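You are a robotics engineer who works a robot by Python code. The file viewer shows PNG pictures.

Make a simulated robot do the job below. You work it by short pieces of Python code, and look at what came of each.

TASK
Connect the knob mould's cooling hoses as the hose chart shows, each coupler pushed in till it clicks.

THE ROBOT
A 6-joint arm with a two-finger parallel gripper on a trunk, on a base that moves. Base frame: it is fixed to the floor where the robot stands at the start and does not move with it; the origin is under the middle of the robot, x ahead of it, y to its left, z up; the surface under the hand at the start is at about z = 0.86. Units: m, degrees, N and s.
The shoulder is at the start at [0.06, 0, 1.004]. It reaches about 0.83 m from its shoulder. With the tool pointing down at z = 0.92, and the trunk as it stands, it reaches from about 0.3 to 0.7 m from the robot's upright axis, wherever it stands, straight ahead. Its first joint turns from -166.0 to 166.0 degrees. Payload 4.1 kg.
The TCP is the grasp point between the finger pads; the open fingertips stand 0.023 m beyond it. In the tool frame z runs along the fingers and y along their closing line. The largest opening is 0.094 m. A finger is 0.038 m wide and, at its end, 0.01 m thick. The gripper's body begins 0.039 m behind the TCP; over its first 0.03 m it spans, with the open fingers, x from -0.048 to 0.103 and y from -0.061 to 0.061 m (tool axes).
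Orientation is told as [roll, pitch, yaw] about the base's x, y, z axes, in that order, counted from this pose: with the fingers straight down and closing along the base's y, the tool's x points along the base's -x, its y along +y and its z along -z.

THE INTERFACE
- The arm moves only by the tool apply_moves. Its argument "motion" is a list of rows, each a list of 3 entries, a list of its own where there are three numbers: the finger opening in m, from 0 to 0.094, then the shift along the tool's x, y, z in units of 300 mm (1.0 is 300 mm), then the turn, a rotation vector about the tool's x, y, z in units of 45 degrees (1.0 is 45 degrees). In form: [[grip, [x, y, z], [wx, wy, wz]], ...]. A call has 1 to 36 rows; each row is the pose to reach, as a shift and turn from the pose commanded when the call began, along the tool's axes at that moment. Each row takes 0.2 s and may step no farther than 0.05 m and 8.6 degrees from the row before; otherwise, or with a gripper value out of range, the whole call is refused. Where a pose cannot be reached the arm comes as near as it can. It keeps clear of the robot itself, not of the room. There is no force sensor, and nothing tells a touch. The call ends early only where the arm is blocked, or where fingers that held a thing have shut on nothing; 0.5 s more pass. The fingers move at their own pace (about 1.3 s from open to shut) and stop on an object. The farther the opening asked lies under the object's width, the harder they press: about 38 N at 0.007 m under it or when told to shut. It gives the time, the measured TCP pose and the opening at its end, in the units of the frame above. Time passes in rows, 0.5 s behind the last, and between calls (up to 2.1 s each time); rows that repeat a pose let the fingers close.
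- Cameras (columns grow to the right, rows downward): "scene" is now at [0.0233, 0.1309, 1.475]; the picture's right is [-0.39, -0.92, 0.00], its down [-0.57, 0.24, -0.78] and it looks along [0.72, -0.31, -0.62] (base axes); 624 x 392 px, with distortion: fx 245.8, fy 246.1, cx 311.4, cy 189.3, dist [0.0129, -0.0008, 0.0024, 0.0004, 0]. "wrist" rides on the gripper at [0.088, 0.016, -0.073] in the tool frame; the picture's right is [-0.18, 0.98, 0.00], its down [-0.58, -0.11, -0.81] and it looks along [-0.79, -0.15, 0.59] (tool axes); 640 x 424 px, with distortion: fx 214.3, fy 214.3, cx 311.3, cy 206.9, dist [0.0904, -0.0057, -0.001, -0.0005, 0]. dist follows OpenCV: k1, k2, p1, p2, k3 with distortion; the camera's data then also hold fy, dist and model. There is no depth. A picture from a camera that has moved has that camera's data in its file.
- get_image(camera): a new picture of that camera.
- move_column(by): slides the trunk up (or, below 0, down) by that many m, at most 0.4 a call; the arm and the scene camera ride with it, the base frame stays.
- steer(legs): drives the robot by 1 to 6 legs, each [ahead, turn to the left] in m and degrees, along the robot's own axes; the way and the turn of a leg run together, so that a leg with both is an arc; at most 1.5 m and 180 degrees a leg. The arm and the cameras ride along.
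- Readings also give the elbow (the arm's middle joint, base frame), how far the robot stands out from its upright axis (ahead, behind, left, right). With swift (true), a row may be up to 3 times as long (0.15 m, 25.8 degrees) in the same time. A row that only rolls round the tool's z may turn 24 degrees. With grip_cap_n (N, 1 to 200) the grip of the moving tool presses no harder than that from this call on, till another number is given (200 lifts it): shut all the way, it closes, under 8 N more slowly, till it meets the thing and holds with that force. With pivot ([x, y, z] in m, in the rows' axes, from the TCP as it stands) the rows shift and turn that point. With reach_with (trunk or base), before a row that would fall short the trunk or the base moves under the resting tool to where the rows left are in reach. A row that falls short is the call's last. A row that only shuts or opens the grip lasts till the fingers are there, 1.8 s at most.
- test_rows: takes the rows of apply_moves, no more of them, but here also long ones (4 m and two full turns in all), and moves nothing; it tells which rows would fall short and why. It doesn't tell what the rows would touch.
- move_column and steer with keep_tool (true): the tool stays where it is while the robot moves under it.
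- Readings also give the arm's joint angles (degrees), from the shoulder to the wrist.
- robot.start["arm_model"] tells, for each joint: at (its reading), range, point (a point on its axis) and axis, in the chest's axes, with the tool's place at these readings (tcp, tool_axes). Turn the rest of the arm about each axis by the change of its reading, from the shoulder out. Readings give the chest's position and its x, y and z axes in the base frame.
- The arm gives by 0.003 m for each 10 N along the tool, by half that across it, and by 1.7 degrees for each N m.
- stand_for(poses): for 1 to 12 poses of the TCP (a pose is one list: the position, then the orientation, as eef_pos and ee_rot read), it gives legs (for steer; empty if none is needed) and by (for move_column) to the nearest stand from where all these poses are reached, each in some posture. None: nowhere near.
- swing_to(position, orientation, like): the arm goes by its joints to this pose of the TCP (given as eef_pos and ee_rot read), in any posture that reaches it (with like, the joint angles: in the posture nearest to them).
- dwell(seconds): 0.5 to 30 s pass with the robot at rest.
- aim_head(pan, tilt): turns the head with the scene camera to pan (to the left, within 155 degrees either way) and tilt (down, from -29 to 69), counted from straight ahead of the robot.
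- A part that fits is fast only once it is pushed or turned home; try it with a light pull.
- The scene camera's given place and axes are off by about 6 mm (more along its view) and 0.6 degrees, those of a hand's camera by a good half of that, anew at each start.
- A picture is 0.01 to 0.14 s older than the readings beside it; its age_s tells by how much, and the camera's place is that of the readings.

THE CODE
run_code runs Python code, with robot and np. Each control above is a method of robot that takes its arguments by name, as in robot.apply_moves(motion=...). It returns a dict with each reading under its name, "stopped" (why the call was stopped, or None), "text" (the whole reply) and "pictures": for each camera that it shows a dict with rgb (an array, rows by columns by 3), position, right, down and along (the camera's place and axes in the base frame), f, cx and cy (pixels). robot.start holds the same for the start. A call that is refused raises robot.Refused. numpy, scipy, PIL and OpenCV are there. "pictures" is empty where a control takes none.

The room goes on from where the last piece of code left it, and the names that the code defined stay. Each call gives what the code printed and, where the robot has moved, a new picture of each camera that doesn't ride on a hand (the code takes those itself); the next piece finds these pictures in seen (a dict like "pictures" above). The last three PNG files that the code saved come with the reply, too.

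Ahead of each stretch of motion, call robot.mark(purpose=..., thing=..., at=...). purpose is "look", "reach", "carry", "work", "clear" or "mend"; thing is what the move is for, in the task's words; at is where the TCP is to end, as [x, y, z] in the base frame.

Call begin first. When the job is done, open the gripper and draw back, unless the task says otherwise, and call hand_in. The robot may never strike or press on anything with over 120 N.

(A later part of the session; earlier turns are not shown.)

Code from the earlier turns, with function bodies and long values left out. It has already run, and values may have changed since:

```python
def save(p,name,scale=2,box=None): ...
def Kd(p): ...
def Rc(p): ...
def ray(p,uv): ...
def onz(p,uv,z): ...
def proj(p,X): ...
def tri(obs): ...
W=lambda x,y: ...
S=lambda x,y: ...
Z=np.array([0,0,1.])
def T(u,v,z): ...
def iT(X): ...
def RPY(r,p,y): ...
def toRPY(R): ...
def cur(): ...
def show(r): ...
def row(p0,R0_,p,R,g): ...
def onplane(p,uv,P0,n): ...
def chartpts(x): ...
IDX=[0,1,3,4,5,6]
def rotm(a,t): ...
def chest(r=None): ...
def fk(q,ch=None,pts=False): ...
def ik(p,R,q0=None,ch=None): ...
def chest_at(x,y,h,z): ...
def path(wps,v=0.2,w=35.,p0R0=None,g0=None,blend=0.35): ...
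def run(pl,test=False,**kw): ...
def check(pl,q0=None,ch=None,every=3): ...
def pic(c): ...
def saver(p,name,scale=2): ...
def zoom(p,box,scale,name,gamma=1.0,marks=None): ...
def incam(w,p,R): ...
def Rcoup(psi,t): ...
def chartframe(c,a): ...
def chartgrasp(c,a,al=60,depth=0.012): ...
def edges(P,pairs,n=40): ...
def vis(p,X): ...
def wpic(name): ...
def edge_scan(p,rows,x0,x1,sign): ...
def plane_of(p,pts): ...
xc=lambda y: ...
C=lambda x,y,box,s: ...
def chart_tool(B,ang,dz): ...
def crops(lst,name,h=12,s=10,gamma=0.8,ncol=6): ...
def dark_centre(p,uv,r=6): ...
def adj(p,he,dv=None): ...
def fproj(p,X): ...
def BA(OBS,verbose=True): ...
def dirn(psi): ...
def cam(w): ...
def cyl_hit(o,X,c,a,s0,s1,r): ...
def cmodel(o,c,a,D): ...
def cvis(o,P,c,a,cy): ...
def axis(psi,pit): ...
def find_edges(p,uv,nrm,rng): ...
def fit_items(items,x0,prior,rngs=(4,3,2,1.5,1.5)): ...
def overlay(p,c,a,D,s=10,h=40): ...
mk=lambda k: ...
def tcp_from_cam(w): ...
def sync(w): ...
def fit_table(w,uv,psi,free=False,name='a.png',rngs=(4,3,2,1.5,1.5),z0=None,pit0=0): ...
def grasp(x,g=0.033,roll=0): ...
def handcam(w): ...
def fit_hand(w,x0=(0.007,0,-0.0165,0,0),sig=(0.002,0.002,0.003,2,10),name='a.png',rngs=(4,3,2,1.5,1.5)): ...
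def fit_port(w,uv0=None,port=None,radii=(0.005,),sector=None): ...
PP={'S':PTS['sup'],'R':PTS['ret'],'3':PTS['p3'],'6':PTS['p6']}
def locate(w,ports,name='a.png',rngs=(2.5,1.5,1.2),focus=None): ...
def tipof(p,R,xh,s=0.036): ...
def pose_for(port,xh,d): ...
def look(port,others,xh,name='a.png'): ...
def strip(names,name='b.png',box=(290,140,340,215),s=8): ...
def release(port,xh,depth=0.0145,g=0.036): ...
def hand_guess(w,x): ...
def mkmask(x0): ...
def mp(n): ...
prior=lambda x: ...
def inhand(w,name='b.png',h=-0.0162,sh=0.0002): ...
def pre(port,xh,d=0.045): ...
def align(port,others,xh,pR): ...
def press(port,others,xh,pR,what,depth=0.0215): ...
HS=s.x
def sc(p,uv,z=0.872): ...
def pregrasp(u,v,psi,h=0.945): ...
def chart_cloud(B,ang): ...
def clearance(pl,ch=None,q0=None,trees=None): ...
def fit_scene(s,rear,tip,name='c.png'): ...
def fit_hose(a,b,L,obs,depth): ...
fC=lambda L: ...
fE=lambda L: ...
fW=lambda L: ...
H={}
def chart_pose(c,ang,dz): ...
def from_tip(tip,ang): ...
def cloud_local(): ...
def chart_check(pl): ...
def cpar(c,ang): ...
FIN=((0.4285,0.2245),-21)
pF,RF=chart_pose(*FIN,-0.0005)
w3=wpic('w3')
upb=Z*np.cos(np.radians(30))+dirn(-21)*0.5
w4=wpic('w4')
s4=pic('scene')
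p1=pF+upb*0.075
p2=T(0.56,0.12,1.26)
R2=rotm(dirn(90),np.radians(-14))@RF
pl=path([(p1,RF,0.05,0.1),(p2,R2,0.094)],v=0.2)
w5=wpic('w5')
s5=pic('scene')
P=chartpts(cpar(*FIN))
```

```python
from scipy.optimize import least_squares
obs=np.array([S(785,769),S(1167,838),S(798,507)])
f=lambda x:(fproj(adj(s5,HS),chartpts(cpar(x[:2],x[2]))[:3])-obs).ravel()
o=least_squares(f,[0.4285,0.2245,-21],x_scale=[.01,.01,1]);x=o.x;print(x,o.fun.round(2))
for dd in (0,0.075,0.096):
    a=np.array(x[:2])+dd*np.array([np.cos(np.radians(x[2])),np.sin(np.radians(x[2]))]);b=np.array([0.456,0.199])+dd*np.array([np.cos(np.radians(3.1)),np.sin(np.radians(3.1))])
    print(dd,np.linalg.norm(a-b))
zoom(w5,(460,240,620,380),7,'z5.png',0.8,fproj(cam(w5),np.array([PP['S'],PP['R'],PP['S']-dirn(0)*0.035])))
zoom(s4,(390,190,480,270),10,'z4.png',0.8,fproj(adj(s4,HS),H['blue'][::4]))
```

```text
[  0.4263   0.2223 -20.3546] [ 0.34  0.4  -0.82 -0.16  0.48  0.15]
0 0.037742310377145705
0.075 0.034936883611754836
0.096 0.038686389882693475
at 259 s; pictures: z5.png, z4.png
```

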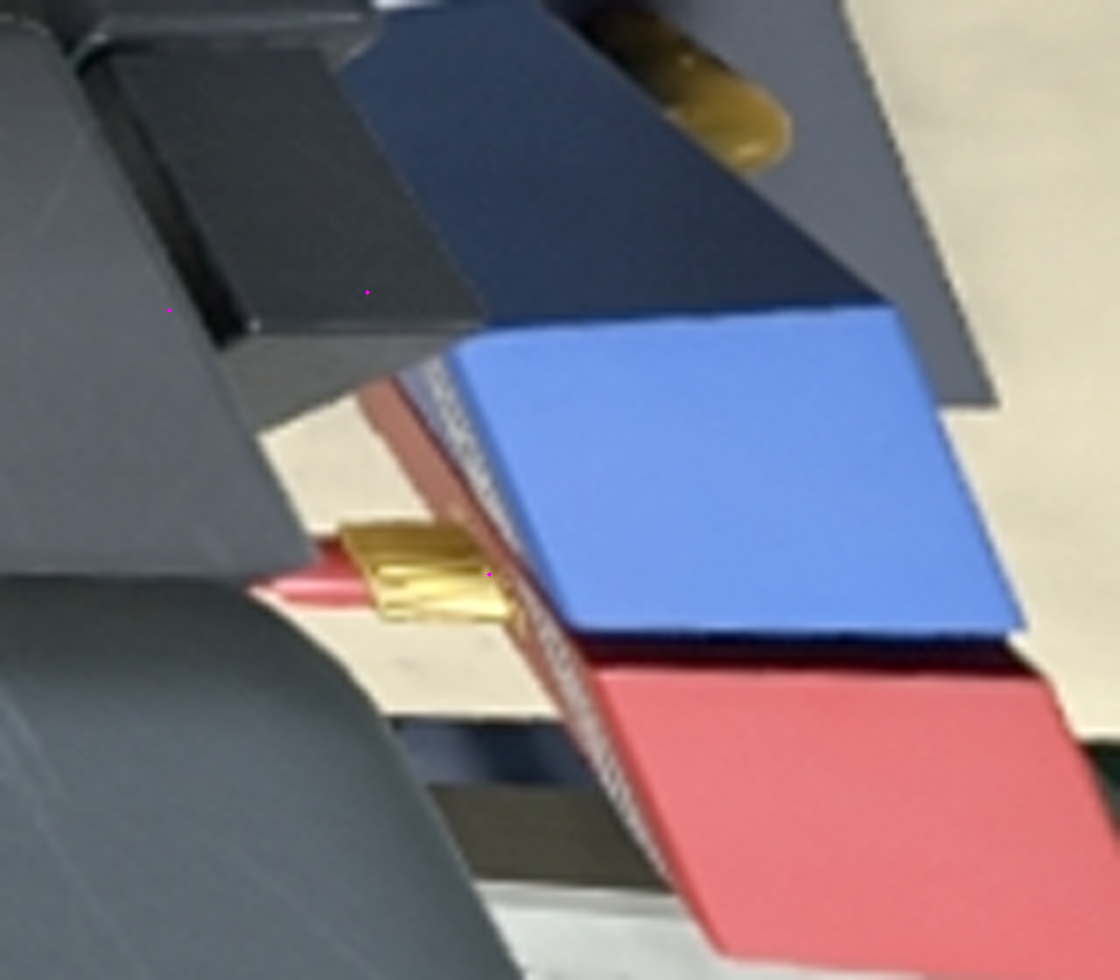

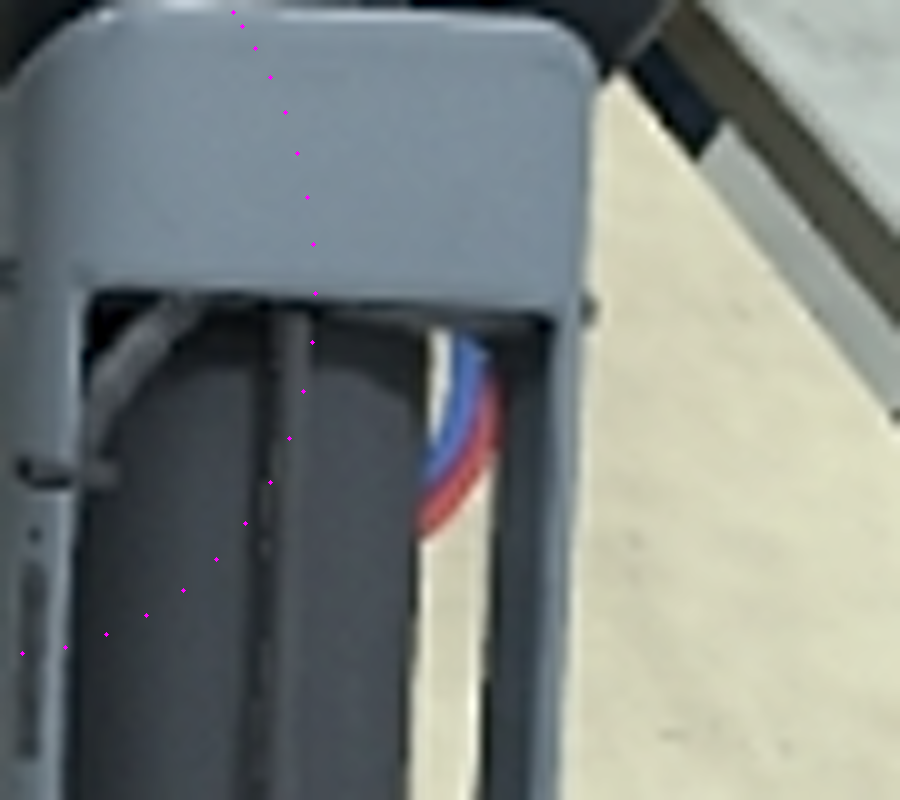

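```python
def camat(p,R):
    d=dict(cam(w5));p0,R0=w5['tcp'];Q=R@R0.T
    d['position']=p+Q@(np.array(d['position'])-p0)
    for k in('right','down','along'): d[k]=Q@np.array(d[k])
    return d
for tgt,tl in [((0.50,0.12,1.26),-14),((0.49,0.13,1.26),-12),((0.48,0.12,1.27),-14),((0.46,0.12,1.27),-14)]:
    p3=T(*tgt);R3=rotm(dirn(90),np.radians(tl))@RF;d=camat(p3,R3)
    print(tgt,tl,(fproj(d,np.array([PP['S'],PP['S']-dirn(0)*0.035,PP['R']]))*3).round().tolist(),'chart top right',(fproj(d,P[3])*3).round(), (fproj(d,P[3]*0.8+P[2]*0.2)*3).round())
    run(path([(p3,R3,0.094)],v=0.15),test=True)
```

```text
(0.5, 0.12, 1.26) -14 [[1724.0, 836.0], [1615.0, 844.0], [1782.0, 973.0]] chart top right [[1226.  843.]] [[1229.  637.]]
every row is in reach
(0.49, 0.13, 1.26) -12 [[1814.0, 859.0], [1691.0, 864.0], [1874.0, 1004.0]] chart top right [[1279.  862.]] [[1287.  652.]]
every row is in reach
(0.48, 0.12, 1.27) -14 [[1777.0, 818.0], [1663.0, 827.0], [1834.0, 957.0]] chart top right [[1282.  820.]] [[1291.  610.]]
every row is in reach
(0.46, 0.12, 1.27) -14 [[1850.0, 812.0], [1726.0, 822.0], [1908.0, 956.0]] chart top right [[1343.  812.]] [[1360.  590.]]
every row is in reach
at 259 s; pictures: scene
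```

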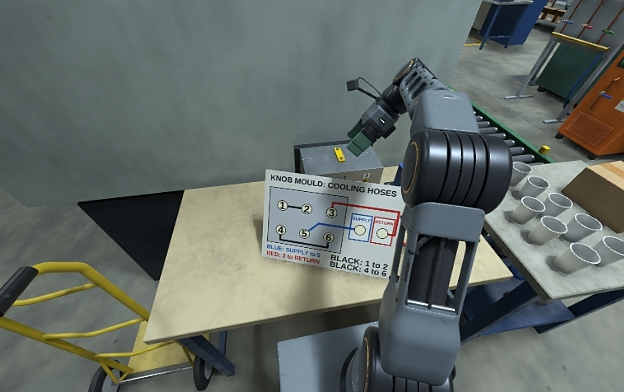

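```python
p3=T(0.48,0.12,1.27)
robot.mark(purpose='clear',thing='knob mould',at=[float(x) for x in p3])
r=run(path([(p3,R2,0.094)],v=0.15))
w6=wpic('w6'); save(w6,'w6.png',3); zoom(w6,(440,0,640,360),4,'z6.png',0.8); s6=pic('scene'); save(s6,'s6.png',3)
```

```text
t 259.8 stopped None pos [ 0.4948 -0.0321  1.271 ] uvz [0.4809 0.1207 1.271 ] rot [-20.2, 35.1, -138.2] grip 0.094 
  q [24.8, 10.6, 0.0, 93.0, 35.3, 95.4, 87.4] trunk [-0.58, 0.01] base [0.0909, 0.1649, -16.8]
  err mm [0.9264 0.6947 1.    ] deg [-0.4184 -0.1676  0.0858]
at 260 s; pictures: scene, w6.png, z6.png, s6.png
```

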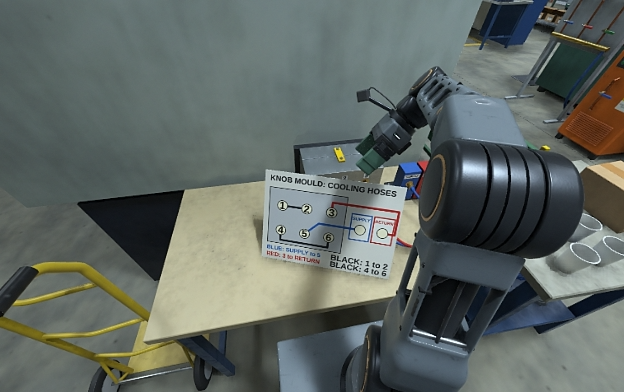

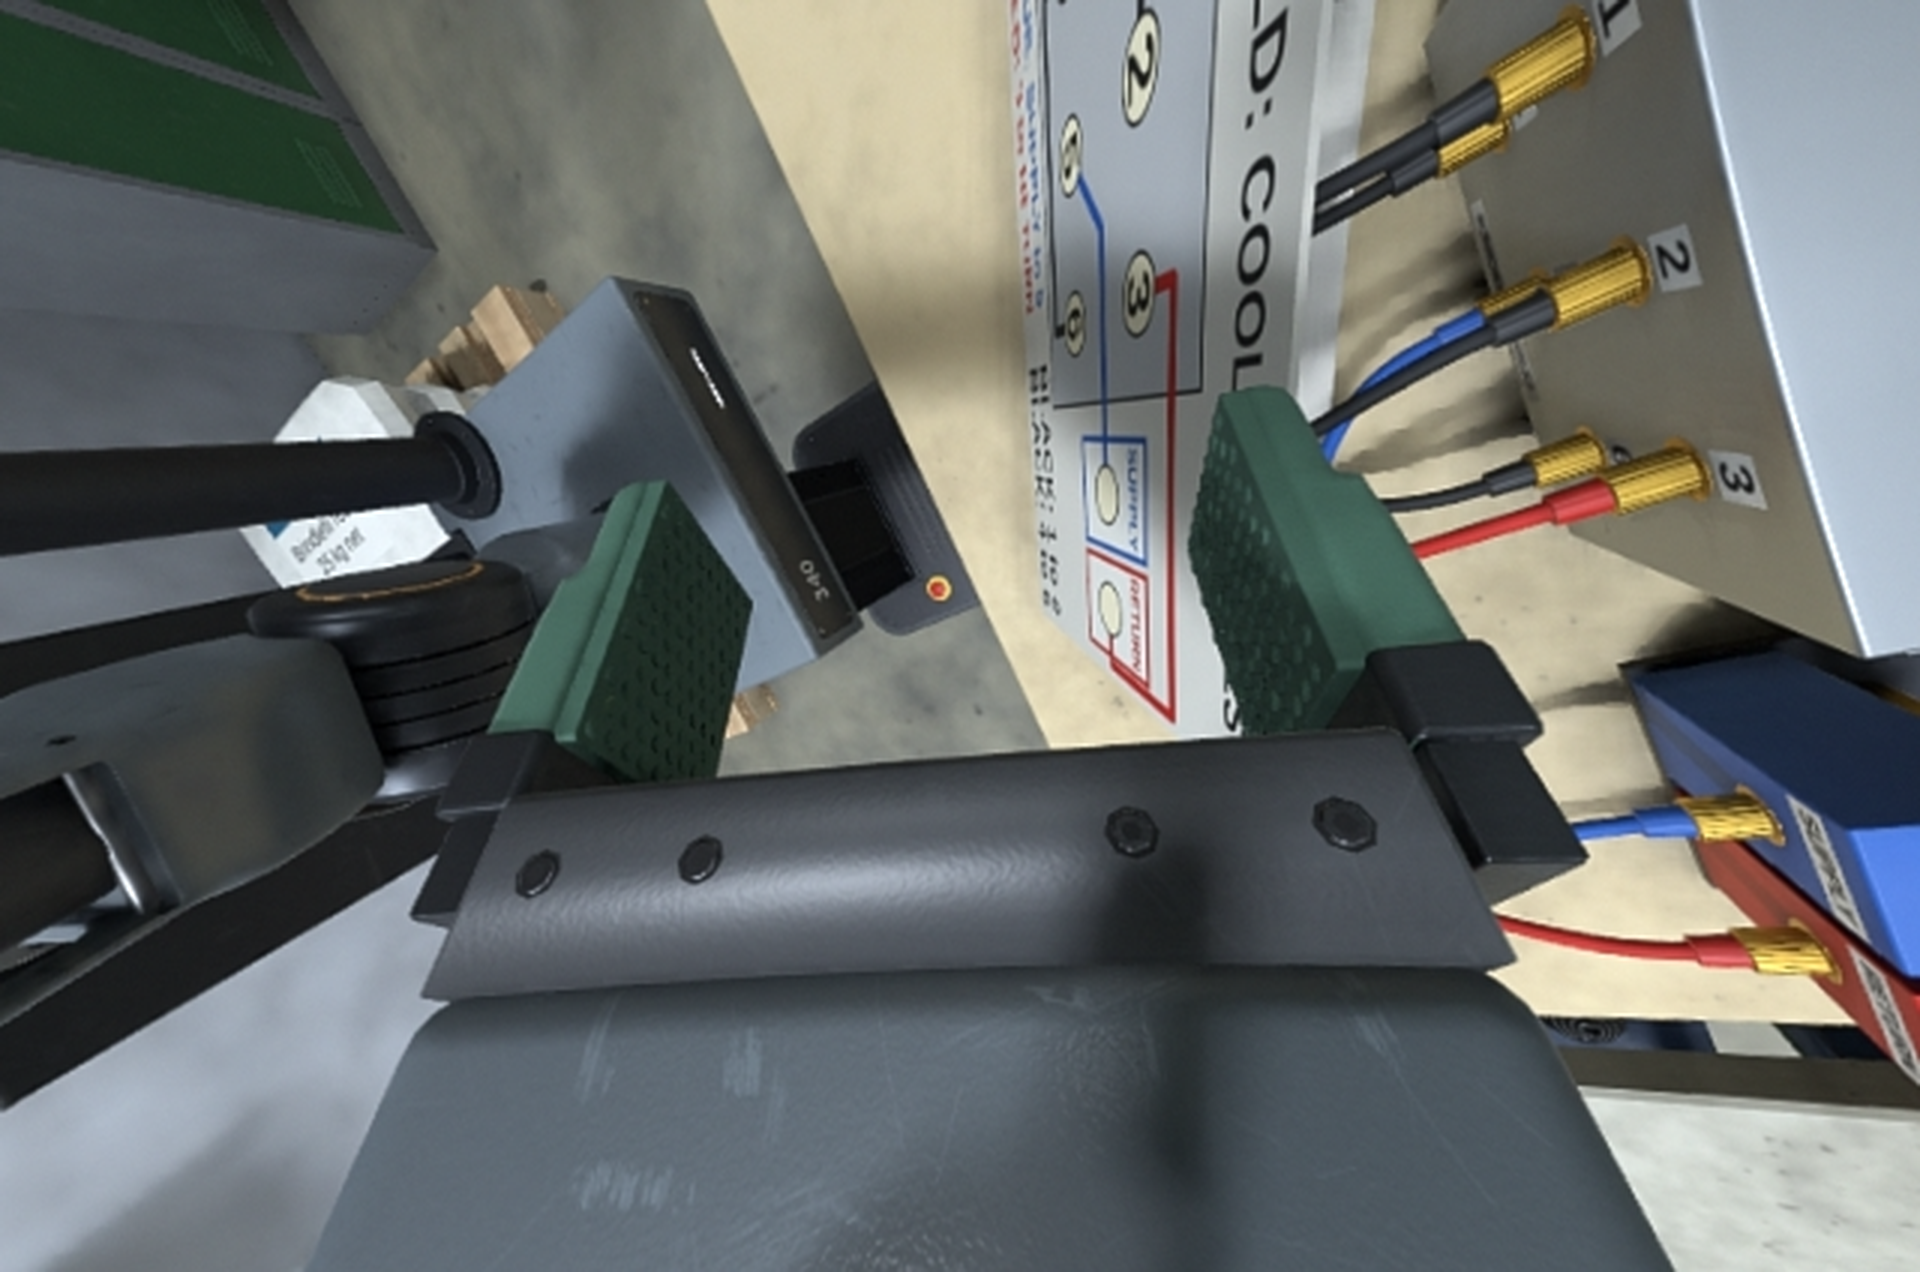

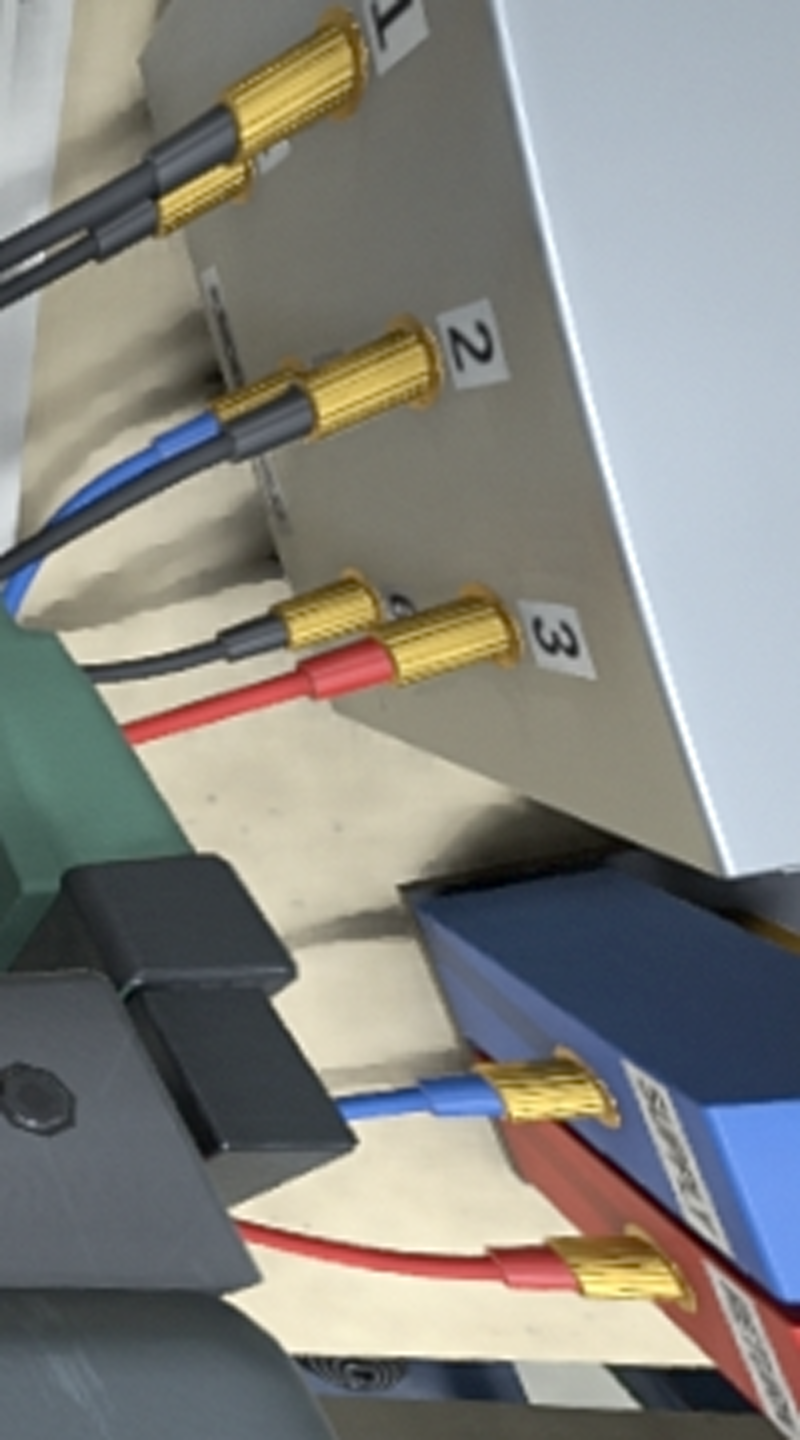

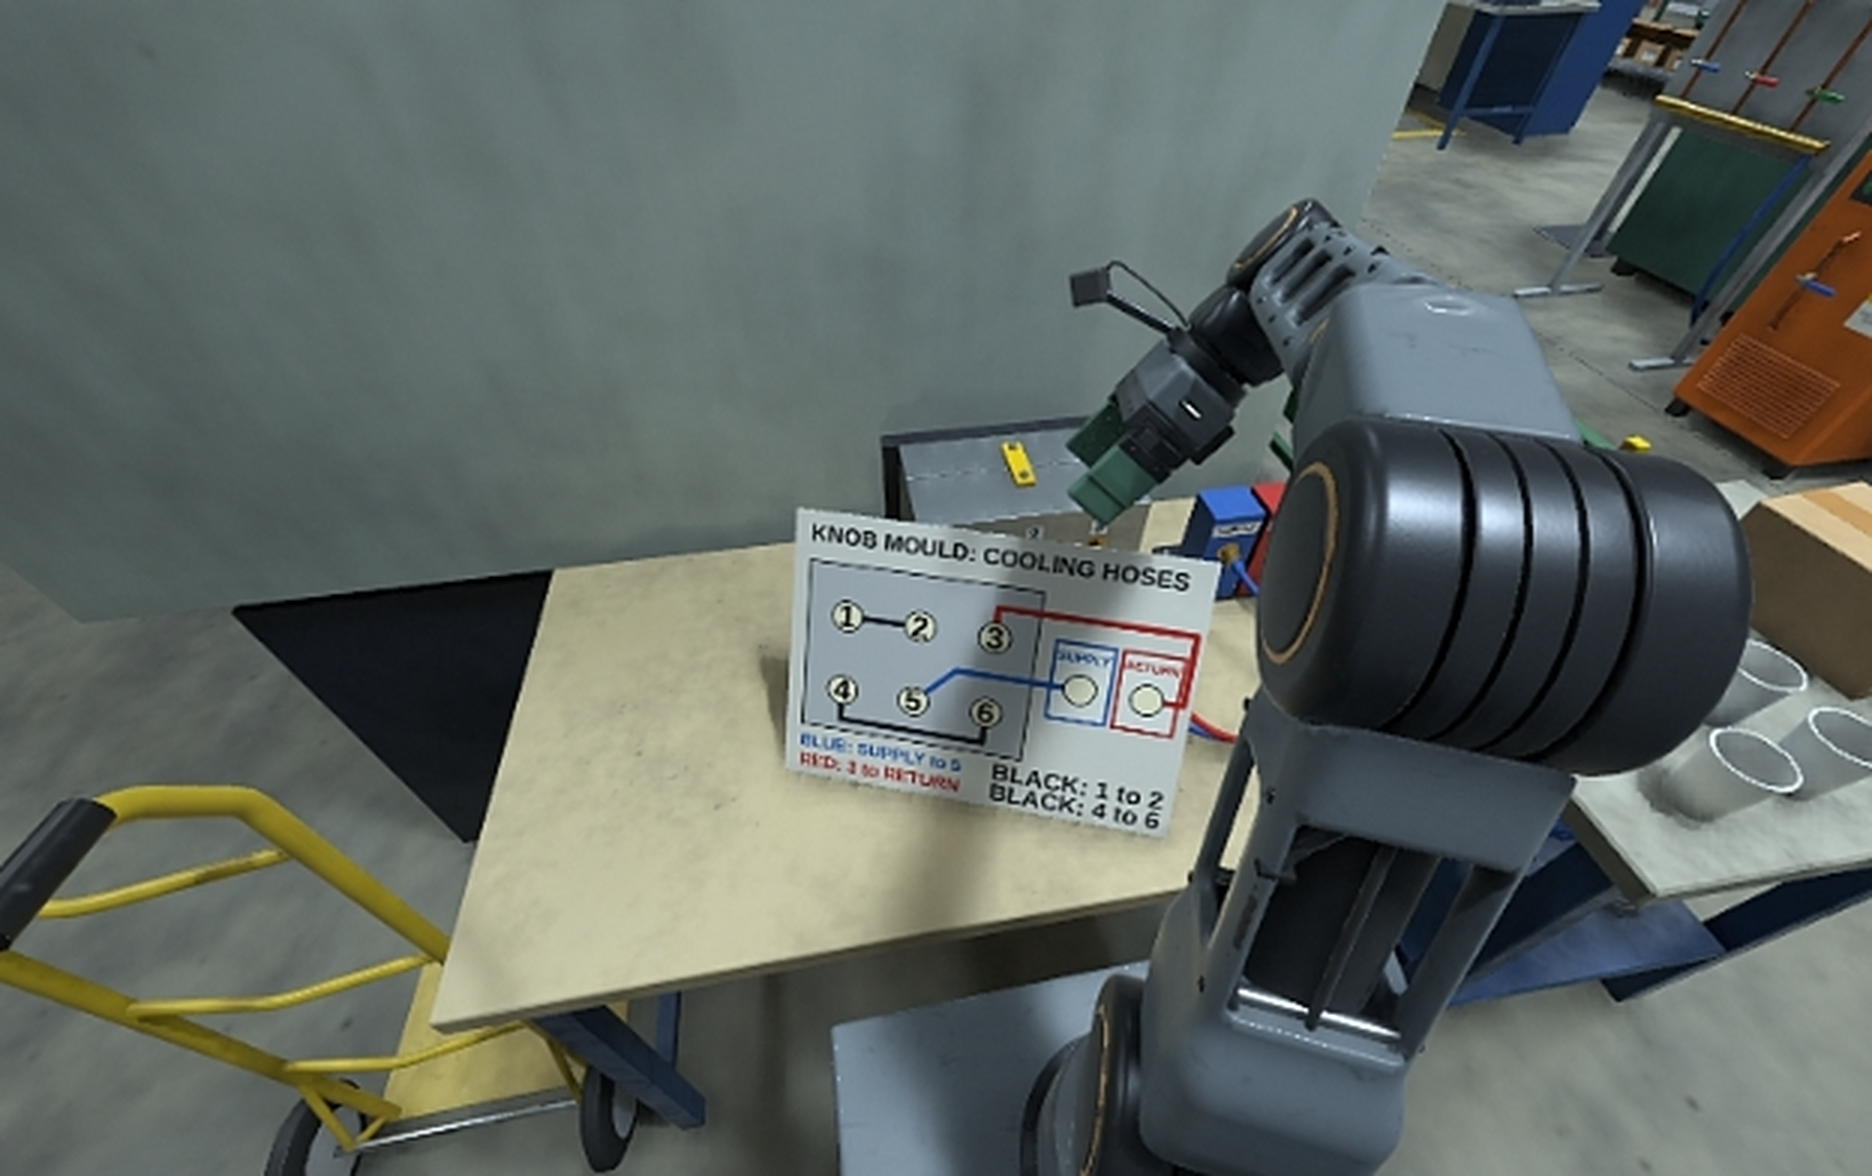

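Request:
hand_in()

```text
Handed in.
```

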